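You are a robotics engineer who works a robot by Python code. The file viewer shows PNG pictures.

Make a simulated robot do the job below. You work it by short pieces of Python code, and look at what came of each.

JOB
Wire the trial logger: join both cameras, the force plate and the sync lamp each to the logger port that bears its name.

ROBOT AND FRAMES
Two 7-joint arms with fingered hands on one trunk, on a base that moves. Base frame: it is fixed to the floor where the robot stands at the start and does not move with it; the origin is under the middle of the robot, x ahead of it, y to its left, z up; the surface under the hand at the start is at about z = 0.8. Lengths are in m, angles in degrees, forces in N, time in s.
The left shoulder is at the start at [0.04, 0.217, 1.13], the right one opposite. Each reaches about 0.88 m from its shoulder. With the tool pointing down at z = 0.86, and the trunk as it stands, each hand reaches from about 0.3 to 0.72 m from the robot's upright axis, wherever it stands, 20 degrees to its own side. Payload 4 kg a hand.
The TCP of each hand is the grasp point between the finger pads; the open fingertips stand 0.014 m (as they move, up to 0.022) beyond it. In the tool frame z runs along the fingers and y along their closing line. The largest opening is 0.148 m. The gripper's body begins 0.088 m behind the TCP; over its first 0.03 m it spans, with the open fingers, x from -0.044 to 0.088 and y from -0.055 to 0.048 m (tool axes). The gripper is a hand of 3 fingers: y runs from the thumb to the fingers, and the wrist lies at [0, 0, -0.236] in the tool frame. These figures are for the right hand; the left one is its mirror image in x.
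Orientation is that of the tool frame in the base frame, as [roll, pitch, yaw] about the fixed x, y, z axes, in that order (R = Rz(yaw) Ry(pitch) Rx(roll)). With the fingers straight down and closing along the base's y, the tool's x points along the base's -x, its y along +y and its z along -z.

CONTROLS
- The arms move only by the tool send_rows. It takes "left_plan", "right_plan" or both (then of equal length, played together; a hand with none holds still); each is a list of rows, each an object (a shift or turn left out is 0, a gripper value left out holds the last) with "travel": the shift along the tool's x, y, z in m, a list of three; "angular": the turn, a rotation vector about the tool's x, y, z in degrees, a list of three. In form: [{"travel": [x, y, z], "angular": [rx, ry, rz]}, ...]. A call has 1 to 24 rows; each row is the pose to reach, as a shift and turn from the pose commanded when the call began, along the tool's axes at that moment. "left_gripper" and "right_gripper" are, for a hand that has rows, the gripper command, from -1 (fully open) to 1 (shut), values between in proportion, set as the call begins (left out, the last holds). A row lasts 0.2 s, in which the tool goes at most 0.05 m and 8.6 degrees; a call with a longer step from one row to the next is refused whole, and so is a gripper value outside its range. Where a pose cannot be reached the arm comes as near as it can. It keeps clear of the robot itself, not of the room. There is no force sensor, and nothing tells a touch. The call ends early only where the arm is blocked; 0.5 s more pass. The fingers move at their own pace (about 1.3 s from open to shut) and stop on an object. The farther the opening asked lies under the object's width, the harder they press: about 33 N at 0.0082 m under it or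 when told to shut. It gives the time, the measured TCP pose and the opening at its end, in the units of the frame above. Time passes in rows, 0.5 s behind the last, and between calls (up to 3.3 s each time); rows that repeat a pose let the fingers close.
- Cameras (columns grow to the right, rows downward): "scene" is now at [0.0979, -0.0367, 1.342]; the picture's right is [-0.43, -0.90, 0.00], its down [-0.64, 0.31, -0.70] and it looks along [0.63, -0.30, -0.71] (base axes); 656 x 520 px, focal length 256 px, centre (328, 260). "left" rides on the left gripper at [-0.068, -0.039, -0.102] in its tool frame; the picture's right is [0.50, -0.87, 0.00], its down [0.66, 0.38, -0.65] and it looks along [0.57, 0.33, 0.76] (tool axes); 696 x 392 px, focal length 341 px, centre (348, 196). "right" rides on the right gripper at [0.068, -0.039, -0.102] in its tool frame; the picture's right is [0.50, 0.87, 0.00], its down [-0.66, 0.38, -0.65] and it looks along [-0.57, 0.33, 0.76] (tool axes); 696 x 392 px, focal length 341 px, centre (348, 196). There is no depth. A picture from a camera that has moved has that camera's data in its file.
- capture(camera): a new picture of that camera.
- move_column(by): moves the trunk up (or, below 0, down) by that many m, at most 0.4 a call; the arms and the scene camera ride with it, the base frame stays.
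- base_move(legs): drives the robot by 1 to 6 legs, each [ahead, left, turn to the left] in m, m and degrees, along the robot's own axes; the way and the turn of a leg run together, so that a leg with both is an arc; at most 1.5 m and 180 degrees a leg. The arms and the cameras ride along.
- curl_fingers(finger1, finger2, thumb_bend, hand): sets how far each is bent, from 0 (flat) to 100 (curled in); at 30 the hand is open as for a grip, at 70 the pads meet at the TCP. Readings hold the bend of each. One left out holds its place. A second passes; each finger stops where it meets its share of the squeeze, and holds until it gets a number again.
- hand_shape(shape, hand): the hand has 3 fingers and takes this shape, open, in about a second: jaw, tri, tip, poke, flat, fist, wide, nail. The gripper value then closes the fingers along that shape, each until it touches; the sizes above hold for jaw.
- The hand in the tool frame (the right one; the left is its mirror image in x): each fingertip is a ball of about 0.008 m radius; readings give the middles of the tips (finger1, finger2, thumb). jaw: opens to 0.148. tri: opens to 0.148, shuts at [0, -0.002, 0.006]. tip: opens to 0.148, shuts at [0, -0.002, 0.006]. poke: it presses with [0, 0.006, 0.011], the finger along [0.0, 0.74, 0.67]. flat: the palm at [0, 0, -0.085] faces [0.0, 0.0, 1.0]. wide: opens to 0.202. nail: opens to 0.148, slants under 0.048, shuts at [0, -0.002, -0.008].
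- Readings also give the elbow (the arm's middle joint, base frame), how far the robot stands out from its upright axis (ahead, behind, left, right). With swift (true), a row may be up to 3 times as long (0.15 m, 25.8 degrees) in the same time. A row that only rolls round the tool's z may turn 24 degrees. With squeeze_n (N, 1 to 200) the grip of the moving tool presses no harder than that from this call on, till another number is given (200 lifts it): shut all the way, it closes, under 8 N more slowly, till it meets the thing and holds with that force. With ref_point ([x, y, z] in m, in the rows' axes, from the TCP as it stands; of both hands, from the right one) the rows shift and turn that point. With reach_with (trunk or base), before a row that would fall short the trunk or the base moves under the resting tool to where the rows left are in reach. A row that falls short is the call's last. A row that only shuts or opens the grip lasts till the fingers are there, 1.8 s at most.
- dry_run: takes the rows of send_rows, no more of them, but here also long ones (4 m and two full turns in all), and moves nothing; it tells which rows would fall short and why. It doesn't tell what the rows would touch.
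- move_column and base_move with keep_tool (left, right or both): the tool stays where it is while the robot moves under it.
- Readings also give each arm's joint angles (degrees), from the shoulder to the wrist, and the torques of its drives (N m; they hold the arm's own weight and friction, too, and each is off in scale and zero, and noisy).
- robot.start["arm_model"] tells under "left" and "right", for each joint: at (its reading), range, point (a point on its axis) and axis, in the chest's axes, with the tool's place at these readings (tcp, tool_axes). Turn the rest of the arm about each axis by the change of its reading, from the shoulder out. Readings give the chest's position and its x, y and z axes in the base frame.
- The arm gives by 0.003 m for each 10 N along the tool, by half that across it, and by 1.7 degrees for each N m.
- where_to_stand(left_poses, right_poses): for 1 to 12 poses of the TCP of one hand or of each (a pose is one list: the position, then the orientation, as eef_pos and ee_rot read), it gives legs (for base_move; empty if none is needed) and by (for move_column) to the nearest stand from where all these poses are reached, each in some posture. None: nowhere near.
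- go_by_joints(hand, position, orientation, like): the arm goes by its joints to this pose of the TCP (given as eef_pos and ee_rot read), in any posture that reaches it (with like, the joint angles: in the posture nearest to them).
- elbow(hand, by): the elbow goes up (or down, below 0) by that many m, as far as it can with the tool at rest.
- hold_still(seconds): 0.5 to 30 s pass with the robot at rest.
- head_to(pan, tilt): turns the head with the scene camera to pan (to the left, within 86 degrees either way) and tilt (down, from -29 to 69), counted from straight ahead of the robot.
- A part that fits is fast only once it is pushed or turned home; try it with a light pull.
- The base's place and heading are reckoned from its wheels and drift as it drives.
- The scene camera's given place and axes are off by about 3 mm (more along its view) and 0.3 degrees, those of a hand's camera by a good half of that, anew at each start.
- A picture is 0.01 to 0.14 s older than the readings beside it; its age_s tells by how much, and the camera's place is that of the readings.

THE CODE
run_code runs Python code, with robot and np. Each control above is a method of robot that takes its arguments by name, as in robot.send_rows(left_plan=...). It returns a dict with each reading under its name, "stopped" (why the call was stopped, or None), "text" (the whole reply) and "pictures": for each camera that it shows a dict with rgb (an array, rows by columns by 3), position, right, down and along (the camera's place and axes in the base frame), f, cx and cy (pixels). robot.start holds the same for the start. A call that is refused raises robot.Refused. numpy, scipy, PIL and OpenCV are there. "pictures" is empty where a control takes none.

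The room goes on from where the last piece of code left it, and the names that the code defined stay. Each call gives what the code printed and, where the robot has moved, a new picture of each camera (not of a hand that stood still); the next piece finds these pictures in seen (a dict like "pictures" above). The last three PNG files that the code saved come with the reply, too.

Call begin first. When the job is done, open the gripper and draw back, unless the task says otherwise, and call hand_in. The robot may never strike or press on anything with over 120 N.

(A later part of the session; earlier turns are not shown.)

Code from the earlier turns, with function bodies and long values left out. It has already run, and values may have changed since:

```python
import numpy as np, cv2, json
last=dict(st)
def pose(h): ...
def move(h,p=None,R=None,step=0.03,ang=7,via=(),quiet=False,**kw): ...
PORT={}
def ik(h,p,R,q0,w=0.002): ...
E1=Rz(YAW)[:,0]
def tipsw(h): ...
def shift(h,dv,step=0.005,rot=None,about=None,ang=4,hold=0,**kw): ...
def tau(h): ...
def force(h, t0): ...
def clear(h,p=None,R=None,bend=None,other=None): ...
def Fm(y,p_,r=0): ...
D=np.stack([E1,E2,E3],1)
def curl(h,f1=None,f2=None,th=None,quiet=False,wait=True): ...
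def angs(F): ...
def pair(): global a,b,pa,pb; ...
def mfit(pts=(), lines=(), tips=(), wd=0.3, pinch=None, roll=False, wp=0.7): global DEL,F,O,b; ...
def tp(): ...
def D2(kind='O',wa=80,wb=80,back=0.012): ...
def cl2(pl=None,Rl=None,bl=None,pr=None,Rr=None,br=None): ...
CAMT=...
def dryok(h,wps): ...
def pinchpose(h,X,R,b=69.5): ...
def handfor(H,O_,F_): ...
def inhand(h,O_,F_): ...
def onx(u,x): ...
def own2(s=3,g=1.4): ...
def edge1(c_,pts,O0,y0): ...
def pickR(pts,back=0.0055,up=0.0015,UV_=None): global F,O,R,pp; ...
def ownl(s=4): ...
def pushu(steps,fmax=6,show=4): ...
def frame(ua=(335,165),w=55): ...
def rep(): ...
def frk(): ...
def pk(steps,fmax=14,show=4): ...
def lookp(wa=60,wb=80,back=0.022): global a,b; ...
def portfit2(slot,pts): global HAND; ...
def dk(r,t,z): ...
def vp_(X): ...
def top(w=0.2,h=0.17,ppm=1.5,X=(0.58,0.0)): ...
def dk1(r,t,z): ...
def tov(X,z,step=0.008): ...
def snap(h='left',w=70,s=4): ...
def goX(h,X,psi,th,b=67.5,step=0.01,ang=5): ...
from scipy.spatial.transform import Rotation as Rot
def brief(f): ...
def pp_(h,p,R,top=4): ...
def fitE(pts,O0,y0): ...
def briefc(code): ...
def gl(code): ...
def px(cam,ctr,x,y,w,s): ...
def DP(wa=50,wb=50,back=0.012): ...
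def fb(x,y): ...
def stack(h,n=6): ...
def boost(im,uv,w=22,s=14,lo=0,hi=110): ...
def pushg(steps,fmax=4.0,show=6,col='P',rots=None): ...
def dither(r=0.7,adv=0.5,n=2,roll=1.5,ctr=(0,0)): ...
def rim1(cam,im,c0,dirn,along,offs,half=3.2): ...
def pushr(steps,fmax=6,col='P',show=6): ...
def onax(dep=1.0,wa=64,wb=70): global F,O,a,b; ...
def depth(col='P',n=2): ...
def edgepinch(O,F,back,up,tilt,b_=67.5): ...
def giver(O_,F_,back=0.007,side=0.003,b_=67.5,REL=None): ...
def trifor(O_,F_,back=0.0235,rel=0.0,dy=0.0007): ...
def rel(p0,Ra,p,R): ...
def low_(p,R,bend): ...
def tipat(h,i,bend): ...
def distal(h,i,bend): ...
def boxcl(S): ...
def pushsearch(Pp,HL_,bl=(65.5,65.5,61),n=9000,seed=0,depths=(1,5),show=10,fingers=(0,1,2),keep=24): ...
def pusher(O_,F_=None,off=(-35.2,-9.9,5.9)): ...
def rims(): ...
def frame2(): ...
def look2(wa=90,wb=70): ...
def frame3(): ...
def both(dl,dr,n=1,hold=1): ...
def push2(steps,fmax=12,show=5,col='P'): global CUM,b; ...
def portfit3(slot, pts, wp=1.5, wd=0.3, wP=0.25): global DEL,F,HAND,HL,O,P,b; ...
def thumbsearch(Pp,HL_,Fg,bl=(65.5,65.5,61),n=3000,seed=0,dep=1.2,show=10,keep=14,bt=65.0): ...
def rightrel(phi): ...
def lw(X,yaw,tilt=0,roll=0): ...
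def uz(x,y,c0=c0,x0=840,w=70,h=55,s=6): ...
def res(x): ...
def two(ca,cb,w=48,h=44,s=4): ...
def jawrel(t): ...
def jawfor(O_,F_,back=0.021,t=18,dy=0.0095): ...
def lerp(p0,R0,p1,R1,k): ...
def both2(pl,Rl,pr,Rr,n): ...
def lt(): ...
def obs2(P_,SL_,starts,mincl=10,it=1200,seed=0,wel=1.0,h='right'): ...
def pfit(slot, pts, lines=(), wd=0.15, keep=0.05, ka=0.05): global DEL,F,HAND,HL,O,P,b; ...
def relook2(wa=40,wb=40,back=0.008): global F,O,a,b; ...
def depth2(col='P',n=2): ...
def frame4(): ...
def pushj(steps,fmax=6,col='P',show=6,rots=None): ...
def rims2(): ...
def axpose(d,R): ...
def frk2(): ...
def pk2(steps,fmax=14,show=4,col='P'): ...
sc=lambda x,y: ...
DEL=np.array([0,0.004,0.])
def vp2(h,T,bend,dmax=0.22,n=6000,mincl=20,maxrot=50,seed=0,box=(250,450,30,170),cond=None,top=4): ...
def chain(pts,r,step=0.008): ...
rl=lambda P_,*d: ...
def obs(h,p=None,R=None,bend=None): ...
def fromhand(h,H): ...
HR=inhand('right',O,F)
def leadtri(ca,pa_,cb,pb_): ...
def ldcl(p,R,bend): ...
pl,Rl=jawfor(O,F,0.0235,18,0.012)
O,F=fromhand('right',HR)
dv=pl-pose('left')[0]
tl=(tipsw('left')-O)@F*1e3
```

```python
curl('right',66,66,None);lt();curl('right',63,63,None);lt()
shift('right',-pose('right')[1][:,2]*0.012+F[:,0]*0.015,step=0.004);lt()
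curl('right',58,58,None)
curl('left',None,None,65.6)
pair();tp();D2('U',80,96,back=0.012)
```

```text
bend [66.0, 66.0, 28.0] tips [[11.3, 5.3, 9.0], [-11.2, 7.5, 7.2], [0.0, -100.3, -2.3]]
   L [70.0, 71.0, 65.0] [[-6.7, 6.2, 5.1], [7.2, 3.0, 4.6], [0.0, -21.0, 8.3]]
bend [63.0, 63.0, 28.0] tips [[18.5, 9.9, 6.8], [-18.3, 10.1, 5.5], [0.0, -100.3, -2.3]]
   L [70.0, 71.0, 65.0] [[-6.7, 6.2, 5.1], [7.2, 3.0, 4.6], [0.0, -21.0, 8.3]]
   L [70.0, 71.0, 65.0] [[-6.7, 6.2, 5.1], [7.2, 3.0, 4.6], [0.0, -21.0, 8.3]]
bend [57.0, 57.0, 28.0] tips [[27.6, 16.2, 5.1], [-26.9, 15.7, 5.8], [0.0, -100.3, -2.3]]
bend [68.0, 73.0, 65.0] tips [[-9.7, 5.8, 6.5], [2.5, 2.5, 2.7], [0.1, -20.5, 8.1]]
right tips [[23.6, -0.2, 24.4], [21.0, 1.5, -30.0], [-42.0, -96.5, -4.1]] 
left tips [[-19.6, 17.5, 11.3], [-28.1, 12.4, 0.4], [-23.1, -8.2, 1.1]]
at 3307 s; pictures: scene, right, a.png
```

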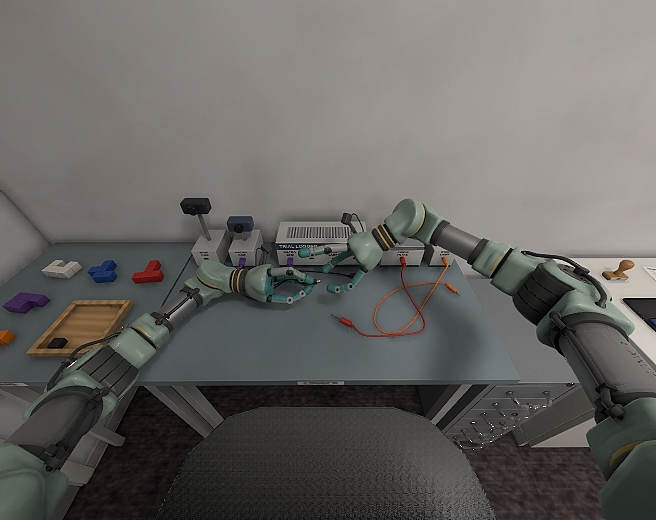

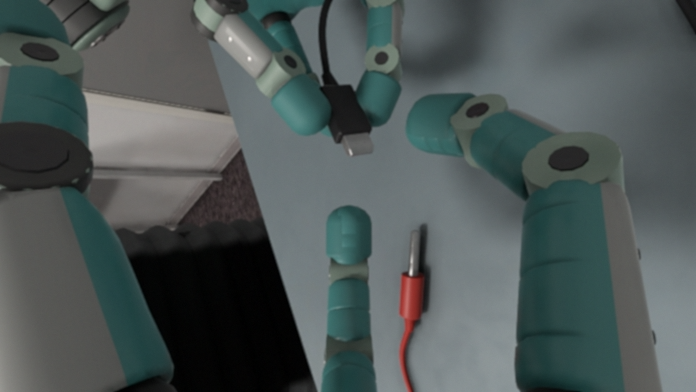

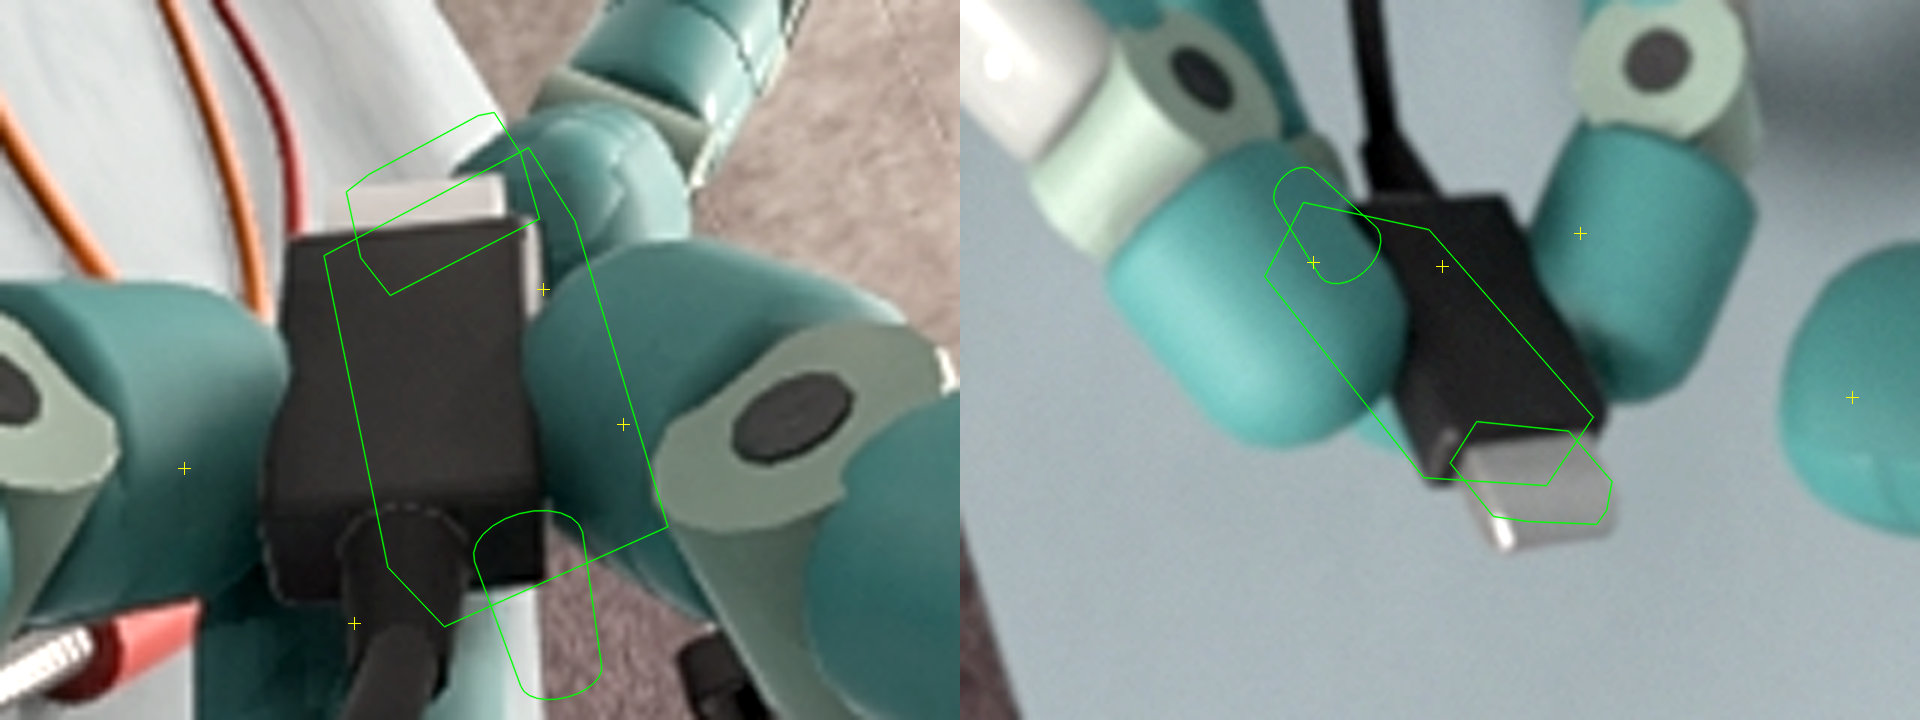

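```python
y_,p_,r_=angs(F);F=Fm(y_-10,p_,r_+20)
mfit([(285,238,(0,7.7,3.7)),(523,218,(0,-7.7,3.7)),(262,510,(-28,7.7,3.7)),(540,492,(-28,-7.7,3.7)),(275,603,(-28,7.7,-3.7)),(543,582,(-28,-7.7,-3.7)),(332,185,(9.5,5.5,2.25),0.6),(500,178,(9.5,-5.5,2.25),0.6),
      (1450,432,(0,-7.7,3.7)),(1425,485,(0,-7.7,-3.7)),(1608,410,(0,7.7,3.7)),(1505,195,(-28,7.7,3.7)),(1380,150,(-38,0,0),0.5),(1503,548,(9.5,-5.5,0),0.7),(1612,525,(9.5,5.5,0),0.7)],roll=True)
D2('U',80,96,back=0.012);HL=inhand('left',O,F);print(np.round(HL[0]*1e3,1),np.round(HL[1],2))
p_,R_=handfor(HL,PORT['WC']-E1*0.0095+E1*0.004,D);print('tool axes in D',np.round((R_.T@D),2),clear('left',p_,R_),(p_+R_@CAMT['left'][0]-PORT['WC'])@D)
```

```text
d [5.3 2.1 4.1] dO [ 2.   5.1 -2.1] ypr [-88.3   2.3 -65.1] res [ 1.4  0.  -0.2  0.2  0.5  0.1 -1.6  0.1  1.4  0.  -0.9  0.9  0.3 -0.8 -1.  -1.4  0.7  0.7  1.3 -0.  -0.6  1.3 -1.3 -1.9  0.3 -0.9 -0.3 -0.4 -0.4  0.4]
right tips [[20.3, 8.5, 32.2], [30.4, -9.9, -18.1], [-28.5, -101.1, 31.7]] 
left tips [[-17.7, 14.4, -1.0], [-23.0, 4.4, -10.4], [-16.6, -13.5, -0.9]]
[-7.5 -7.1 23.7] [[-0.08 -0.4  -0.91]
 [-0.09  0.92 -0.39]
 [ 0.99  0.05 -0.11]]
tool axes in D [[-0.08 -0.4  -0.91]
 [-0.09  0.92 -0.39]
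 [ 0.99  0.05 -0.11]] {'desk': -14, 'WC': 12, 'other': 266} [-0.1224 -0.0116  0.0817]
at 3307 s; pictures: a.png
```

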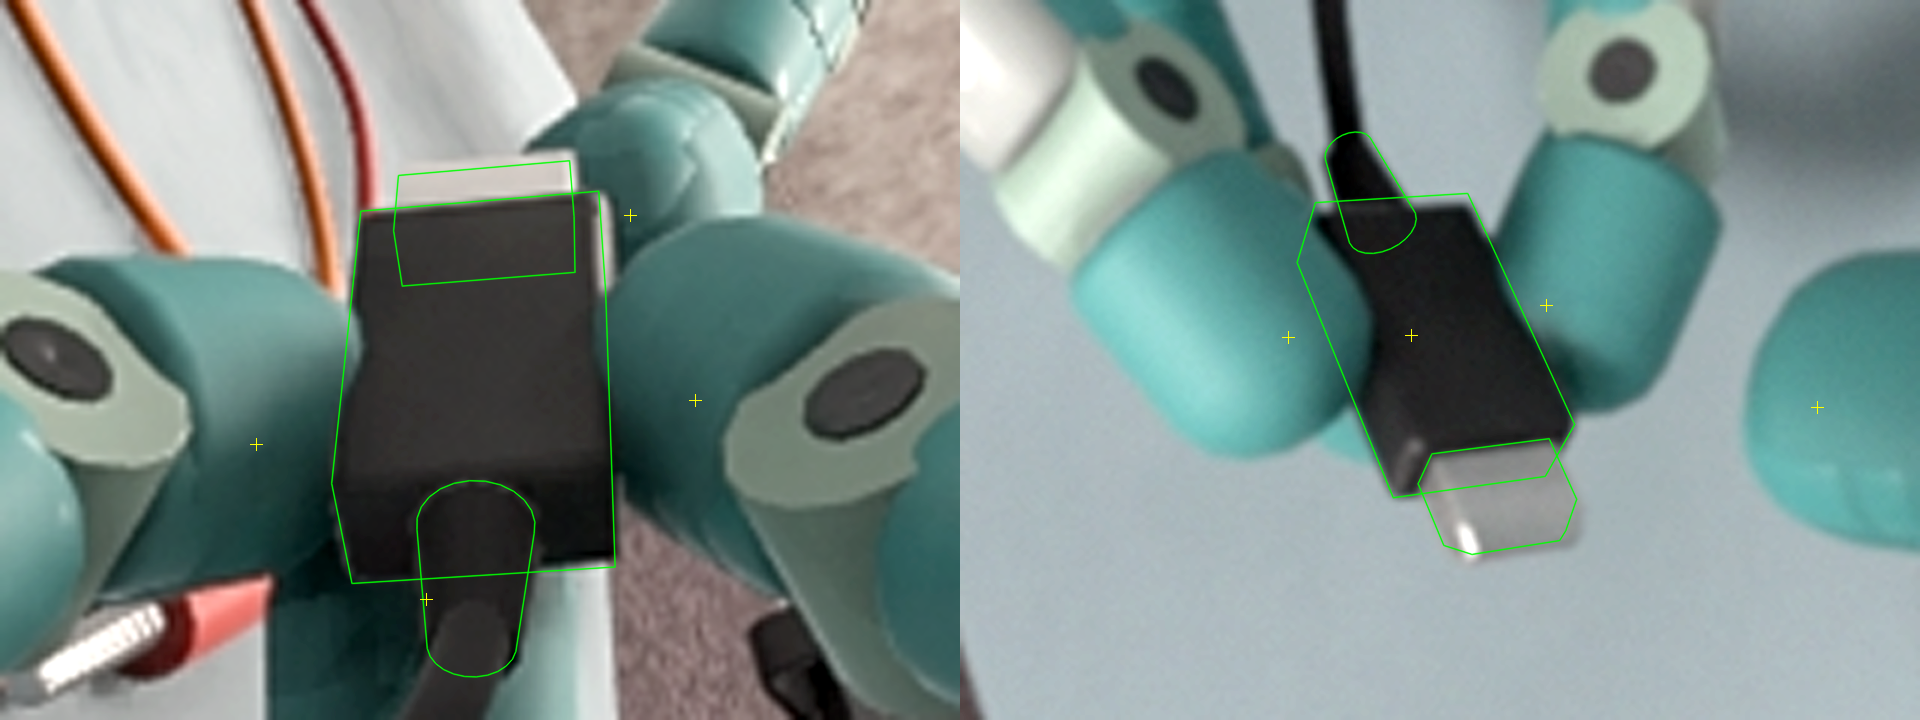

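```python
ax=(tipsw('left')[0]+tipsw('left')[2])/2
for dp in (0,8,12,15,18,22):
    Q=Rot.from_rotvec(-F[:,1]*np.radians(dp)).as_matrix();O2=ax+Q@(O-ax);F2=Q@F;H2=inhand('left',O2,F2)
    p_,R_=handfor(H2,PORT['WC']-E1*0.0055,D);print(dp,np.round(R_[:,2]@D,2),clear('left',p_,R_),np.round((p_+R_@CAMT['left'][0]-PORT['WC'])@D,3))
Rr=F@HR[1].T
for xx in (-4,-5,-6):
    pr=pinchpose('right',O-DEL+F[:,0]*xx*1e-3,Rr,67.5);print(xx,cl2(pr=pr,Rr=Rr,br=(67.5,67.5,20)),cl2(pr=pr,Rr=Rr,br=(64,64,20)),clear('right',pr,Rr,(64,64,20)),np.round(ik('right',pr,Rr,np.array(last['right_joint angles']))[0]))
print(DEL)
```

```text
0 [ 0.99  0.05 -0.11] {'desk': -14, 'WC': 12, 'other': 266} [-0.122 -0.012  0.082]
8 [ 0.97  0.05 -0.25] {'desk': -6, 'WC': 12, 'other': 265} [-0.11  -0.012  0.095]
12 [ 0.95  0.05 -0.31] {'desk': -2, 'WC': 12, 'other': 259} [-0.103 -0.012  0.101]
15 [ 0.93  0.05 -0.36] {'desk': 1, 'WC': 12, 'other': 255} [-0.098 -0.012  0.105]
18 [ 0.91  0.05 -0.41] {'desk': 4, 'WC': 12, 'other': 251} [-0.092 -0.012  0.108]
22 [ 0.88  0.05 -0.47] {'desk': 8, 'WC': 12, 'other': 247} [-0.084 -0.012  0.113]
-4 (np.float64(0.6), 35, 23) (np.float64(3.0), 23, 23) {'desk': 62, 'L1': 102, 'other': 4} [  71.   35.  -83.  102. -110.   39.  -50.]
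-5 (np.float64(-0.0), 35, 23) (np.float64(2.1), 23, 23) {'desk': 62, 'L1': 103, 'other': 3} [  71.   35.  -83.  102. -110.   39.  -50.]
-6 (np.float64(-0.6), 35, 23) (np.float64(1.1), 23, 23) {'desk': 62, 'L1': 103, 'other': 2} [  71.   34.  -83.  102. -111.   39.  -50.]
[-0.0006  0.0012  0.0008]
at 3307 s; pictures: none, as the robot has not moved
```

```python
pr=pinchpose('right',O-DEL-F[:,0]*0.004,Rr,67.5)
pre=pr+F[:,0]*0.022-Rr[:,2]*0.004
print(cl2(pr=pre,Rr=Rr,br=(60,60,20)))
if dryok('right',[(pre,Rr)]): move('right',pre,Rr,step=0.006,ang=3)
curl('right',63,63,None)
pair();O,F=fromhand('left',HL);tp();D2('U',80,96,back=0.006)
```

```text
(np.float64(29.4), 35, 23)
right at [ 0.5459 -0.211   0.8992] err mm [1.2 1.  0.5] deg [-0.1  0.2  0.1] q [67.1, 37.6, -76.5, 103.9, -109.4, 44.5, -56.5]
bend [63.0, 63.0, 28.0] tips [[19.0, 10.7, 5.9], [-19.3, 10.6, 5.9], [0.0, -100.3, -2.3]]
right tips [[23.2, 0.6, 20.0], [22.0, 1.5, -18.3], [-38.0, -92.2, 0.4]] 
left tips [[-17.7, 14.4, -1.0], [-23.0, 4.4, -10.4], [-16.6, -13.5, -0.9]]
at 3312 s; pictures: scene, right, a.png
```

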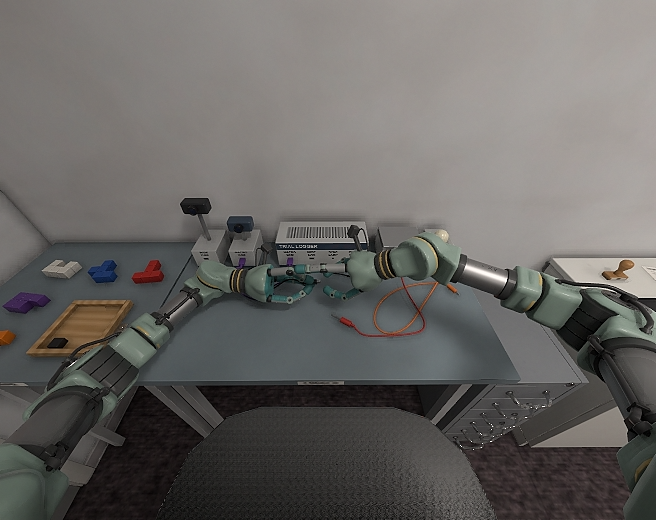

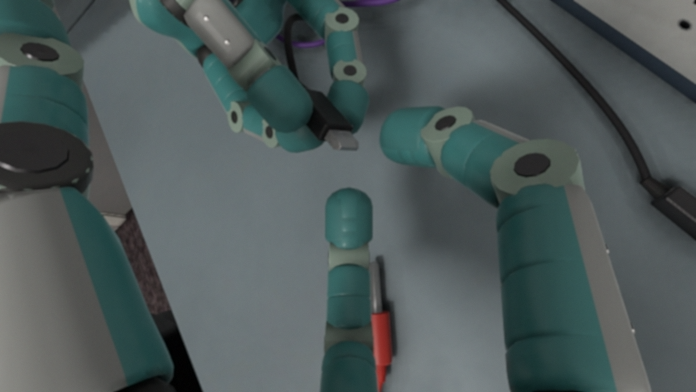

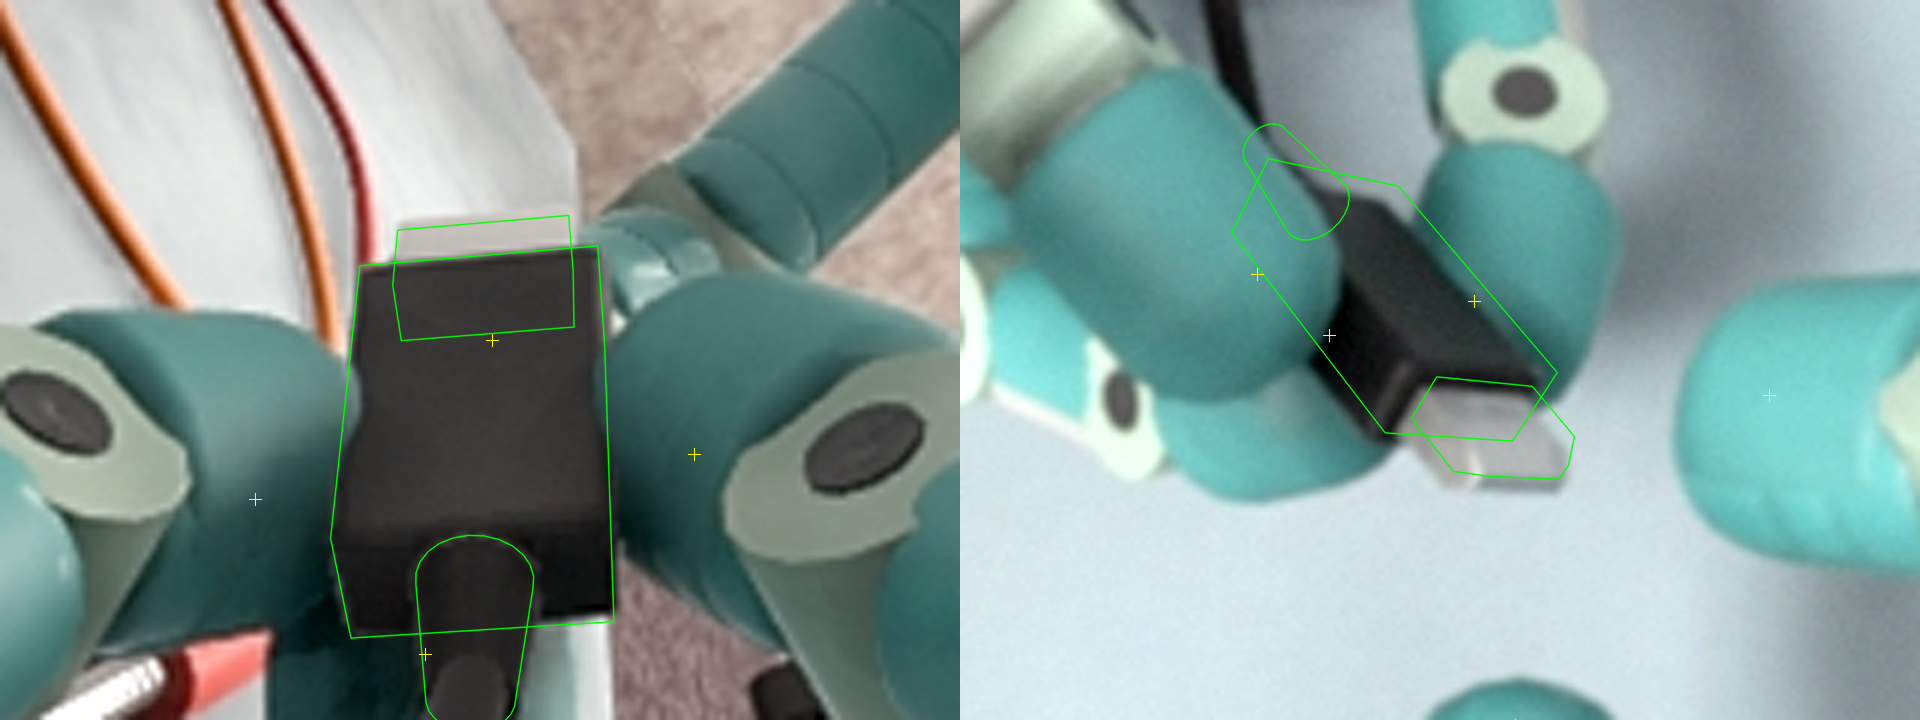

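```python
mfit([(360,266,(0,7.7,3.7)),(600,246,(0,-7.7,3.7)),(333,538,(-28,7.7,3.7)),(352,637,(-28,7.7,-3.7)),(614,621,(-28,-7.7,-3.7)),
      (1380,442,(0,-7.7,-3.7)),(1418,365,(0,-7.7,3.7)),(1545,380,(0,7.7,3.7)),(1380,203,(-28,7.7,3.7)),(1462,487,(9.5,-5.5,0),0.7),(1568,475,(9.5,5.5,0),0.7)],roll=True)
HL=inhand('left',O,F)
pr=pinchpose('right',O-DEL-F[:,0]*0.0045,Rr,67.5)
curl('right',64,64,None)
move('right',pr,Rr,step=0.004);lt()
pair();O,F=fromhand('left',HL);tp();D2('U',80,96,back=0.006)
```

```text
d [2.3 0.7 0.9] dO [1.  1.1 0.6] ypr [-87.5   2.8 -64.5] res [ 0.7 -0.7 -0.7 -0.1  0.5  0.8  0.2 -0.3 -0.7  0.1 -0.4 -0.5 -0.2  1.  -0.7  0.3  0.5 -0.9  1.9 -1.  -0.6  1. ]
right tips [[23.8, 1.2, 20.8], [22.0, 1.7, -17.4], [-37.5, -91.9, 3.3]] 
left tips [[-16.7, 14.5, -2.1], [-22.1, 4.4, -11.3], [-15.5, -13.3, -1.6]]
bend [64.0, 64.0, 28.0] tips [[15.5, 10.7, 5.8], [-17.0, 9.7, 6.3], [0.0, -100.3, -2.3]]
right at [ 0.5455 -0.1877  0.8945] err mm [-0.6 -1.5 -0.7] deg [-0.1  0.   0. ] q [66.8, 34.6, -77.1, 103.7, -114.0, 44.2, -52.2]
   L [67.0, 73.0, 65.0] [[-10.8, 8.1, 6.9], [2.2, 3.1, 2.2], [0.0, -17.6, 6.6]]
right tips [[0.4, 3.5, 14.7], [-2.1, 3.6, -17.7], [-61.0, -89.5, 0.1]] 
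left tips [[-16.7, 14.5, -2.1], [-22.1, 4.4, -11.3], [-15.5, -13.3, -1.6]]
at 3316 s; pictures: scene, right, a.png
```

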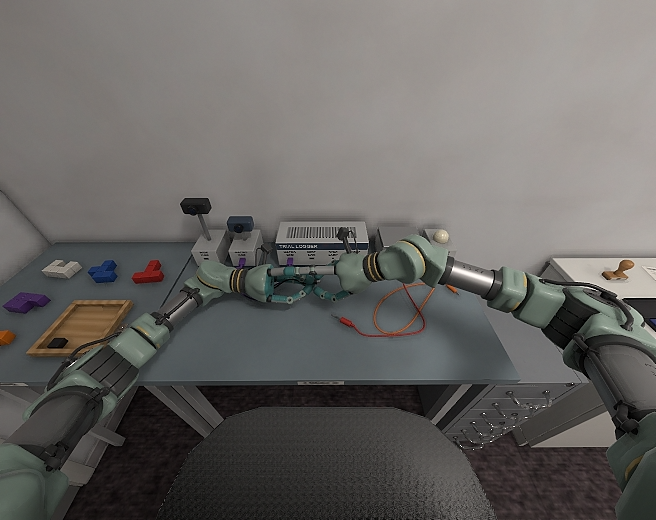

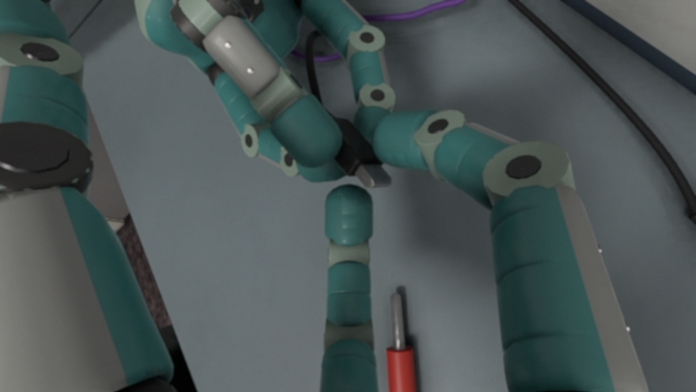

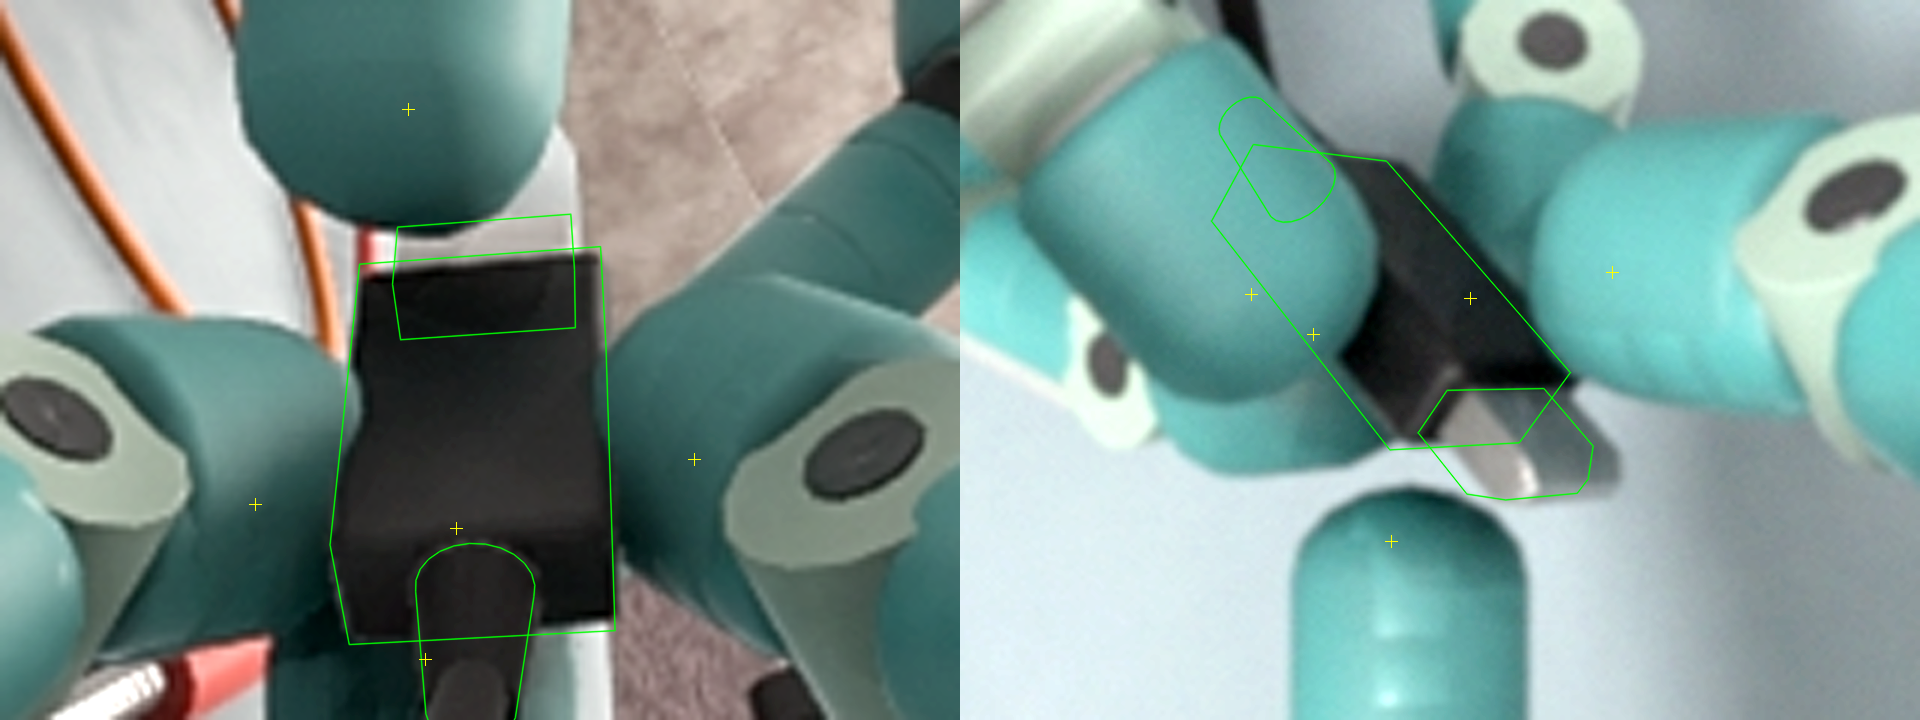

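```python
mfit([(358,272,(0,7.7,3.7)),(600,253,(0,-7.7,3.7)),(333,535,(-28,7.7,3.7)),(352,636,(-28,7.7,-3.7)),(614,619,(-28,-7.7,-3.7)),
      (1405,440,(0,-7.7,-3.7)),(1455,368,(0,-7.7,3.7)),(1578,378,(0,7.7,3.7)),(1385,162,(-28,7.7,3.7)),(1520,500,(9.5,-5.5,0),0.7),(1618,475,(9.5,5.5,0),0.7)],roll=True)
HL=inhand('left',O,F)
pr=pinchpose('right',O-DEL-F[:,0]*0.0045,Rr,67.5);dv=pr-pose('right')[0];print(np.round(dv@F*1e3,1))
shift('right',dv,step=0.002);tp()
curl('right',66.3,66.3,None);lt()
pair();O,F=fromhand('left',HL);tp();D2('U',80,96,back=0.006)
```

```text
d [-1.1  0.  -0.4] dO [-0.2 -0.6 -0.2] ypr [-87.6   2.3 -65. ] res [ 0.7 -0.9 -1.2 -0.9  0.6  1.4  0.5  0.  -0.7  0.1  0.2  0.5  0.   0.8 -0.2 -1.3  1.3 -0.8 -0.1 -0.8 -1.8  1.7]
right tips [[-0.2, 3.1, 13.8], [-2.5, 3.5, -18.6], [-62.2, -89.3, -1.9]] 
left tips [[-17.2, 14.5, -1.8], [-22.6, 4.5, -11.2], [-16.2, -13.4, -1.6]]
[-0.8 -0.1  1.7]
right tips [[-1.2, 2.9, 16.9], [-3.5, 3.4, -15.5], [-63.3, -89.4, 1.1]] 
left tips [[-17.2, 14.5, -1.8], [-22.6, 4.5, -11.2], [-16.2, -13.4, -1.6]]
bend [66.0, 66.0, 28.0] tips [[12.6, 8.5, 5.0], [-13.0, 8.0, 5.6], [0.0, -100.3, -2.3]]
   L [67.0, 73.0, 65.0] [[-10.8, 8.1, 6.9], [2.2, 3.1, 2.2], [0.0, -17.6, 6.6]]
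right tips [[-2.1, 0.8, 13.9], [-3.9, 1.5, -11.6], [-63.4, -89.4, 1.0]] 
left tips [[-17.2, 14.5, -1.8], [-22.6, 4.5, -11.2], [-16.2, -13.4, -1.6]]
at 3320 s; pictures: scene, a.png
```

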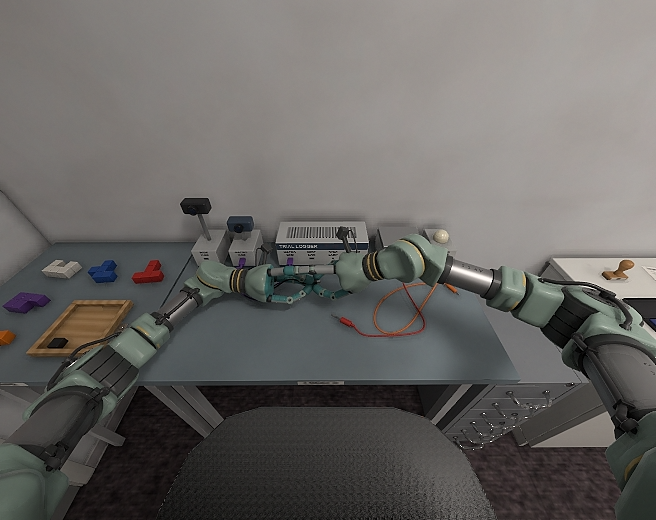

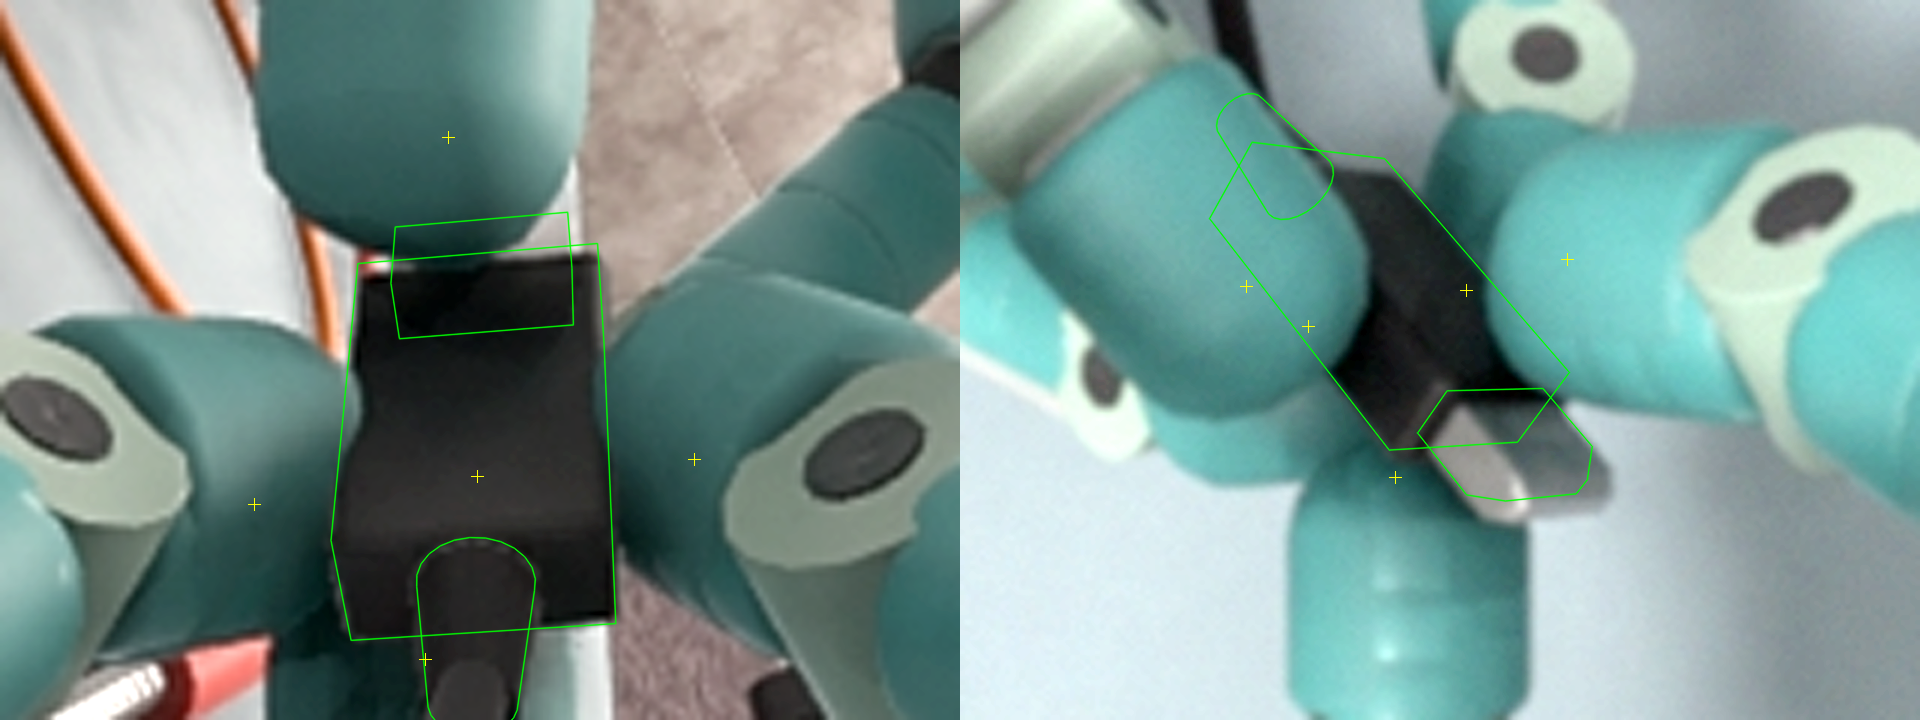

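```python
curl('right',68.8,68.8,None);lt()
curl('left',None,70.8,None)
pair();tp()
ax=(tipsw('left')[0]+tipsw('left')[2])/2
tl0=tau('left')
shift('left',[0,0,0],rot=F[:,1]*9,about=ax,ang=1.5,step=0.002);lt();print(np.round(force('left',tl0),1),last['right_fingertips'])
pair();tp();D2('U',80,96,back=0.010)
```

```text
bend [67.0, 68.0, 28.0] tips [[10.9, 5.6, 7.2], [-10.3, 5.7, 6.5], [0.0, -100.3, -2.3]]
   L [67.0, 73.0, 65.0] [[-10.8, 8.1, 6.9], [2.2, 3.1, 2.2], [-0.2, -17.9, 6.0]]
bend [67.0, 71.0, 66.0] tips [[-9.6, 7.8, 8.0], [3.2, 4.4, 4.1], [0.7, -18.9, 7.2]]
right tips [[-4.8, -2.1, 10.1], [-4.8, 0.3, -12.1], [-62.6, -90.1, -0.2]] 
left tips [[-16.7, 13.8, -3.7], [-21.3, 5.2, -13.3], [-15.9, -15.0, -2.2]]
   L [66.0, 71.0, 66.0] [[-10.3, 6.8, 8.2], [3.5, 5.0, 6.4], [-0.8, -18.0, 6.6]]
[ 1.  -1.2  1.8] [[0.0128, 0.0045, 0.0062], [-0.0081, 0.0066, 0.0049], [0.0, -0.1003, -0.0023]]
right tips [[-3.8, -1.9, 13.3], [-2.7, 0.2, -7.6], [-61.8, -89.2, 0.2]] 
left tips [[-14.2, 14.8, -1.3], [-19.0, 6.8, -13.4], [-14.4, -12.5, -1.0]]
at 3327 s; pictures: scene, right, left, a.png
```

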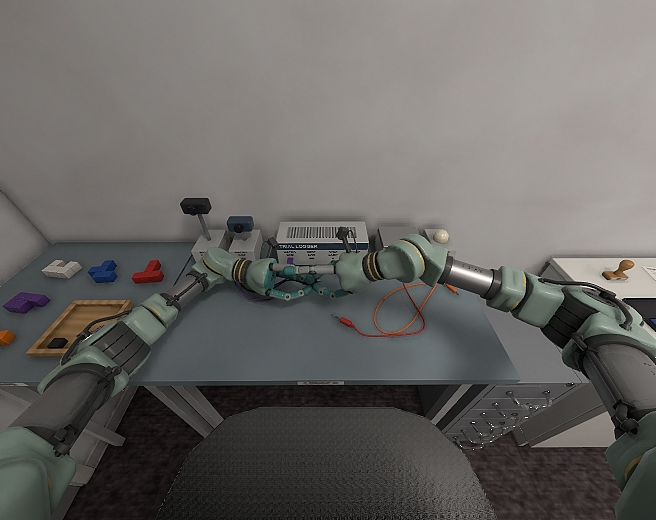

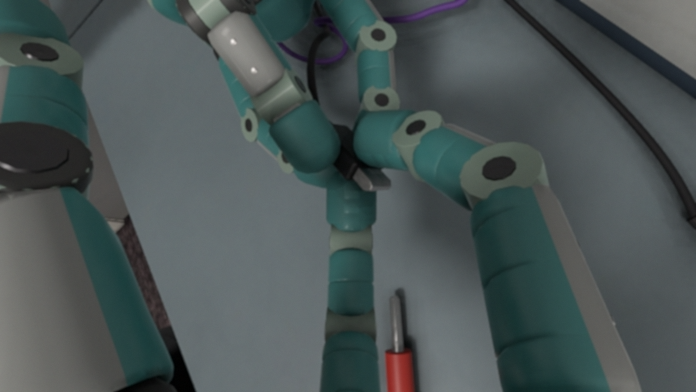

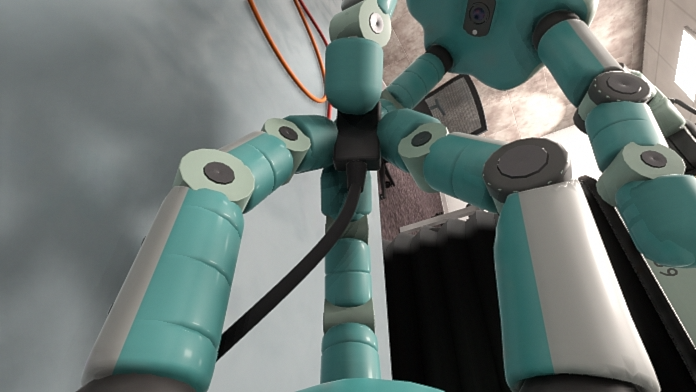

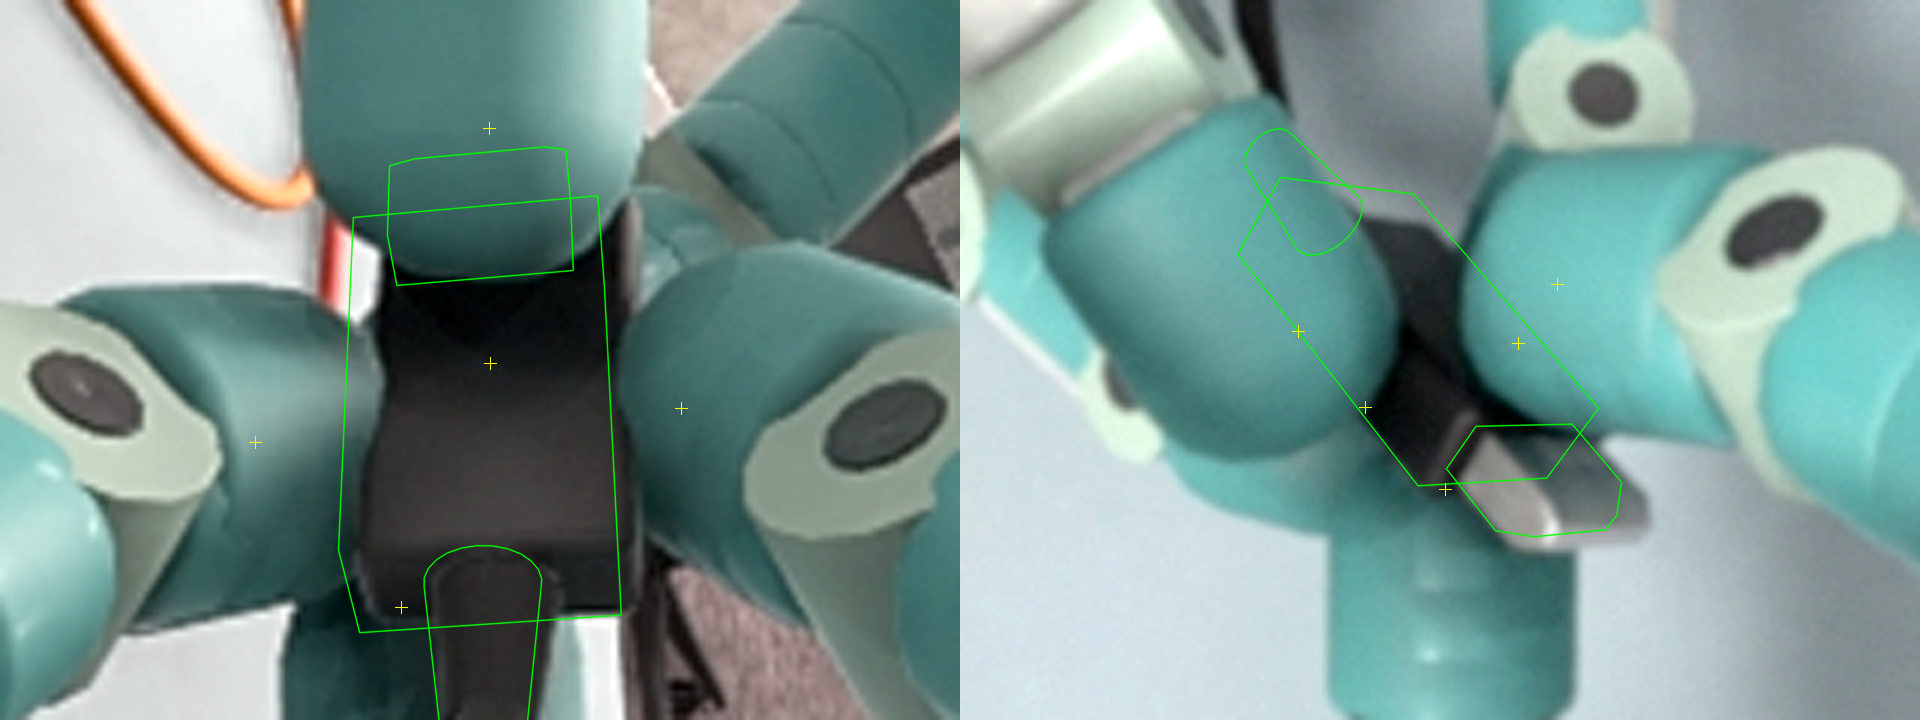

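```python
mfit([(380,228,(0,7.7,3.7),0.3),(625,200,(0,-7.7,3.7)),(360,540,(-28,7.7,3.7)),(630,533,(-28,-7.7,3.7)),(375,622,(-28,7.7,-3.7)),(632,612,(-28,-7.7,-3.7)),
      (1435,480,(0,-7.7,-3.7)),(1480,410,(0,-7.7,3.7)),(1422,222,(-28,7.7,3.7)),(1535,550,(9.5,-5.5,0),0.7),(1648,525,(9.5,5.5,0),0.7)],roll=True)
def rep():
    global HL
    HL=inhand('left',O,F);p_,R_=handfor(HL,PORT['WC']-E1*0.0055,D);print('z in D',np.round(R_[:,2]@D,2),'y',np.round(R_[:,1]@D,2),clear('left',p_,R_))
rep()
```

```text
d [-1.6 -0.3  2.4] dO [-1.3 -1.1  1.8] ypr [-86.8   5.6 -64.8] res [ 0.5 -1.1 -0.1 -1.1  0.4  1.1 -1.   0.8  0.9 -0.6 -0.5 -0.1 -0.4  1.4 -0.1  0.9  0.7 -1.6  1.4 -2.  -1.8  0.8]
right tips [[-4.0, -2.9, 13.4], [-3.8, -0.8, -7.5], [-58.4, -92.8, 2.8]] 
left tips [[-16.2, 16.1, -0.3], [-21.1, 8.0, -12.2], [-15.2, -11.1, 0.0]]
z in D [ 0.95  0.08 -0.31] y [-0.2   0.91 -0.37] {'desk': -4, 'WC': 11, 'other': 211}
at 3327 s; pictures: none, as the robot has not moved
```

```python
ax=(tipsw('left')[0]+tipsw('left')[2])/2
print(obs('left'),clear('left'))
shift('left',-F[:,0]*0.001-F[:,2]*0.0007,rot=F[:,1]*8,about=ax,ang=1.5,step=0.002);lt();print(np.round(force('left',tl0),1),last['right_fingertips'],obs('left'),clear('left'))
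pair();tp();D2('U',80,96,back=0.010)
```

```text
23 {'desk': 47, 'L1': 43, 'other': -2}
   L [66.0, 71.0, 66.0] [[-11.6, 6.1, 8.0], [3.5, 5.0, 6.4], [-0.8, -18.0, 6.6]]
[ 0.5 -2.9  1.8] [[0.013, 0.003, 0.0055], [-0.0088, 0.0066, 0.006], [0.0, -0.1003, -0.0023]] 30 {'desk': 55, 'MChead': 34, 'other': 0}
right tips [[-4.8, -3.8, 13.8], [-4.8, -0.0, -8.0], [-58.6, -92.6, 2.9]] 
left tips [[-17.9, 15.3, 1.1], [-24.5, 7.9, -10.5], [-17.0, -11.1, 0.9]]
at 3330 s; pictures: scene, left, a.png
```

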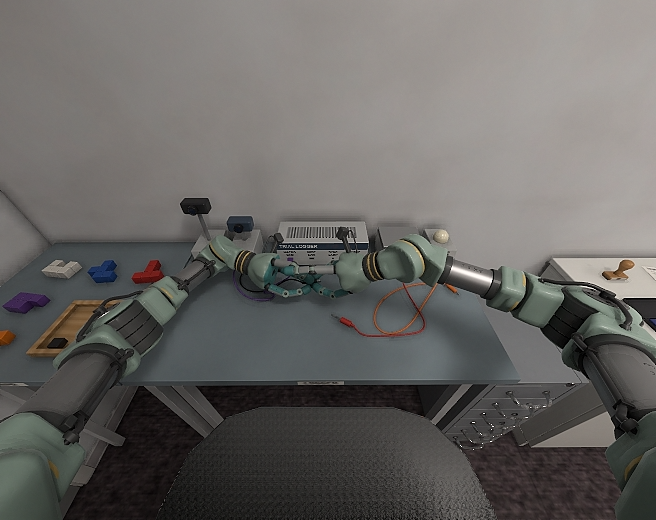

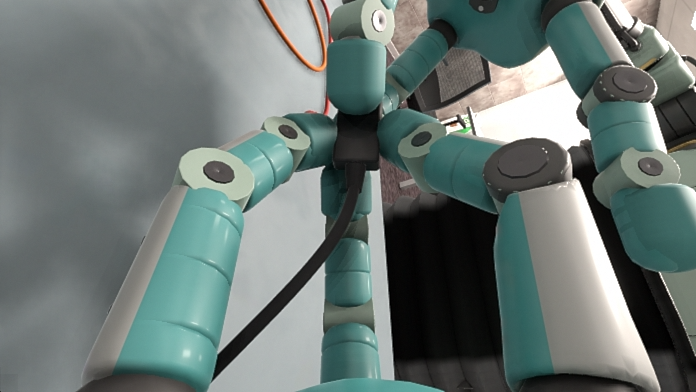

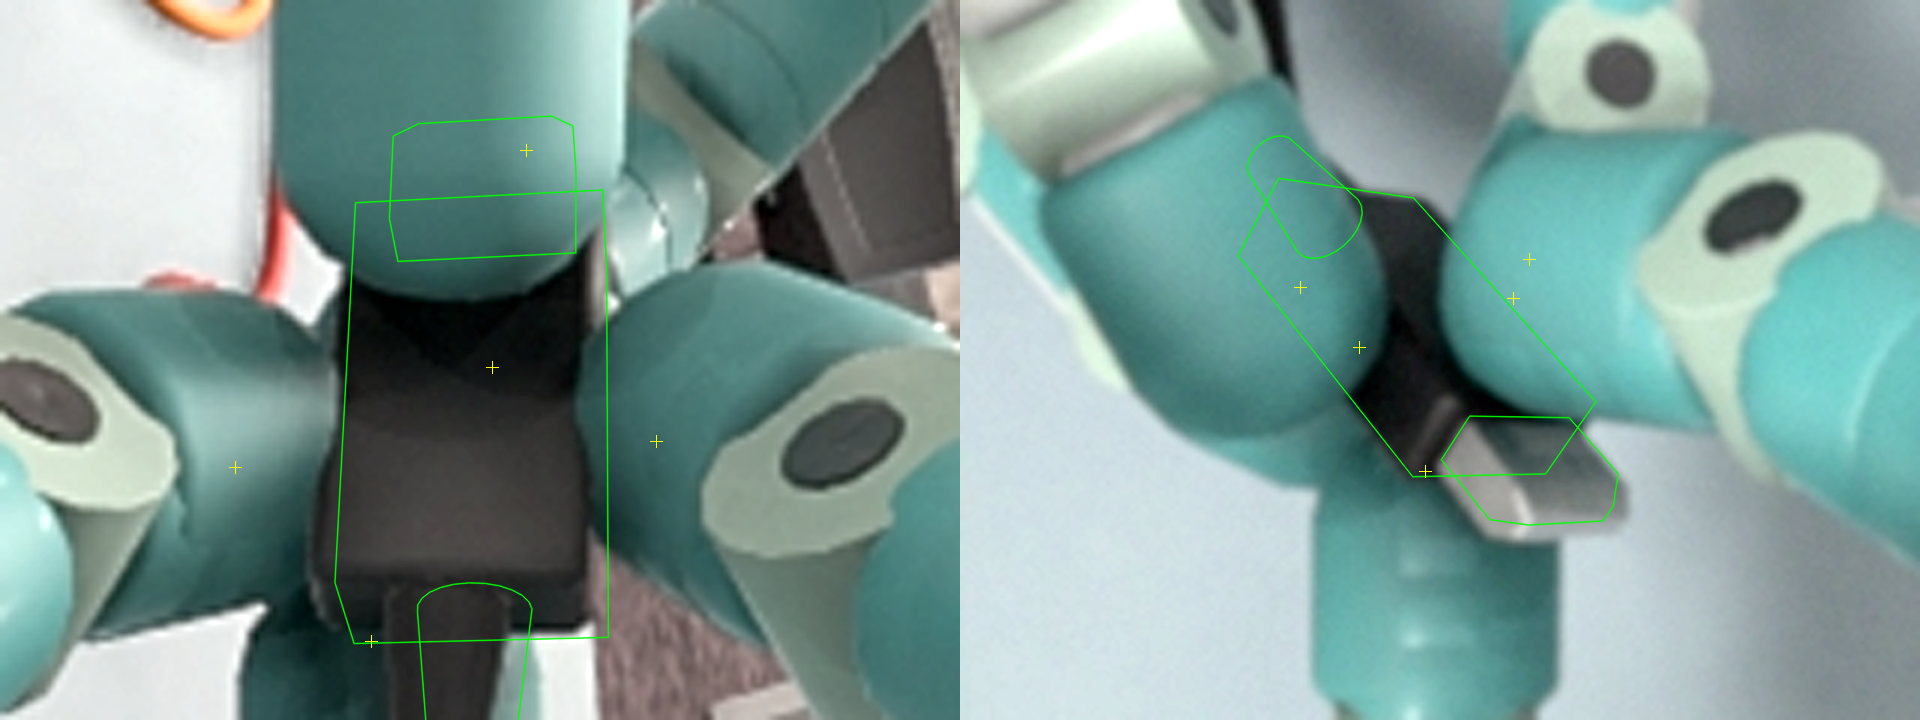

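```python
curl('right',66,66,None);lt();curl('right',63,63,None);lt()
shift('right',-pose('right')[1][:,2]*0.008+F[:,0]*0.02,step=0.004);lt()
curl('right',58,58,None)
pair();tp();D2('U',80,96,back=0.010)
```

```text
bend [67.0, 65.0, 28.0] tips [[15.0, 4.1, 5.0], [-14.2, 10.7, 5.8], [0.0, -100.3, -2.3]]
   L [66.0, 71.0, 66.0] [[-10.6, 7.7, 8.2], [3.5, 5.0, 6.4], [-0.8, -18.0, 6.6]]
bend [63.0, 63.0, 28.0] tips [[18.0, 9.9, 6.2], [-17.8, 9.8, 5.6], [0.0, -100.3, -2.3]]
   L [66.0, 71.0, 66.0] [[-10.6, 7.7, 8.2], [3.5, 5.0, 6.4], [-0.8, -18.0, 6.6]]
   L [66.0, 71.0, 66.0] [[-10.6, 7.7, 8.2], [3.5, 5.0, 6.4], [-0.8, -18.0, 6.6]]
bend [57.0, 57.0, 28.0] tips [[27.1, 16.0, 5.7], [-26.9, 16.2, 6.6], [0.0, -100.3, -2.3]]
right tips [[29.7, 2.3, 26.3], [24.8, 4.3, -27.5], [-32.4, -97.0, 1.5]] 
left tips [[-18.6, 16.5, -0.7], [-24.7, 8.1, -10.8], [-17.1, -11.0, 0.6]]
at 3338 s; pictures: scene, right, a.png
```

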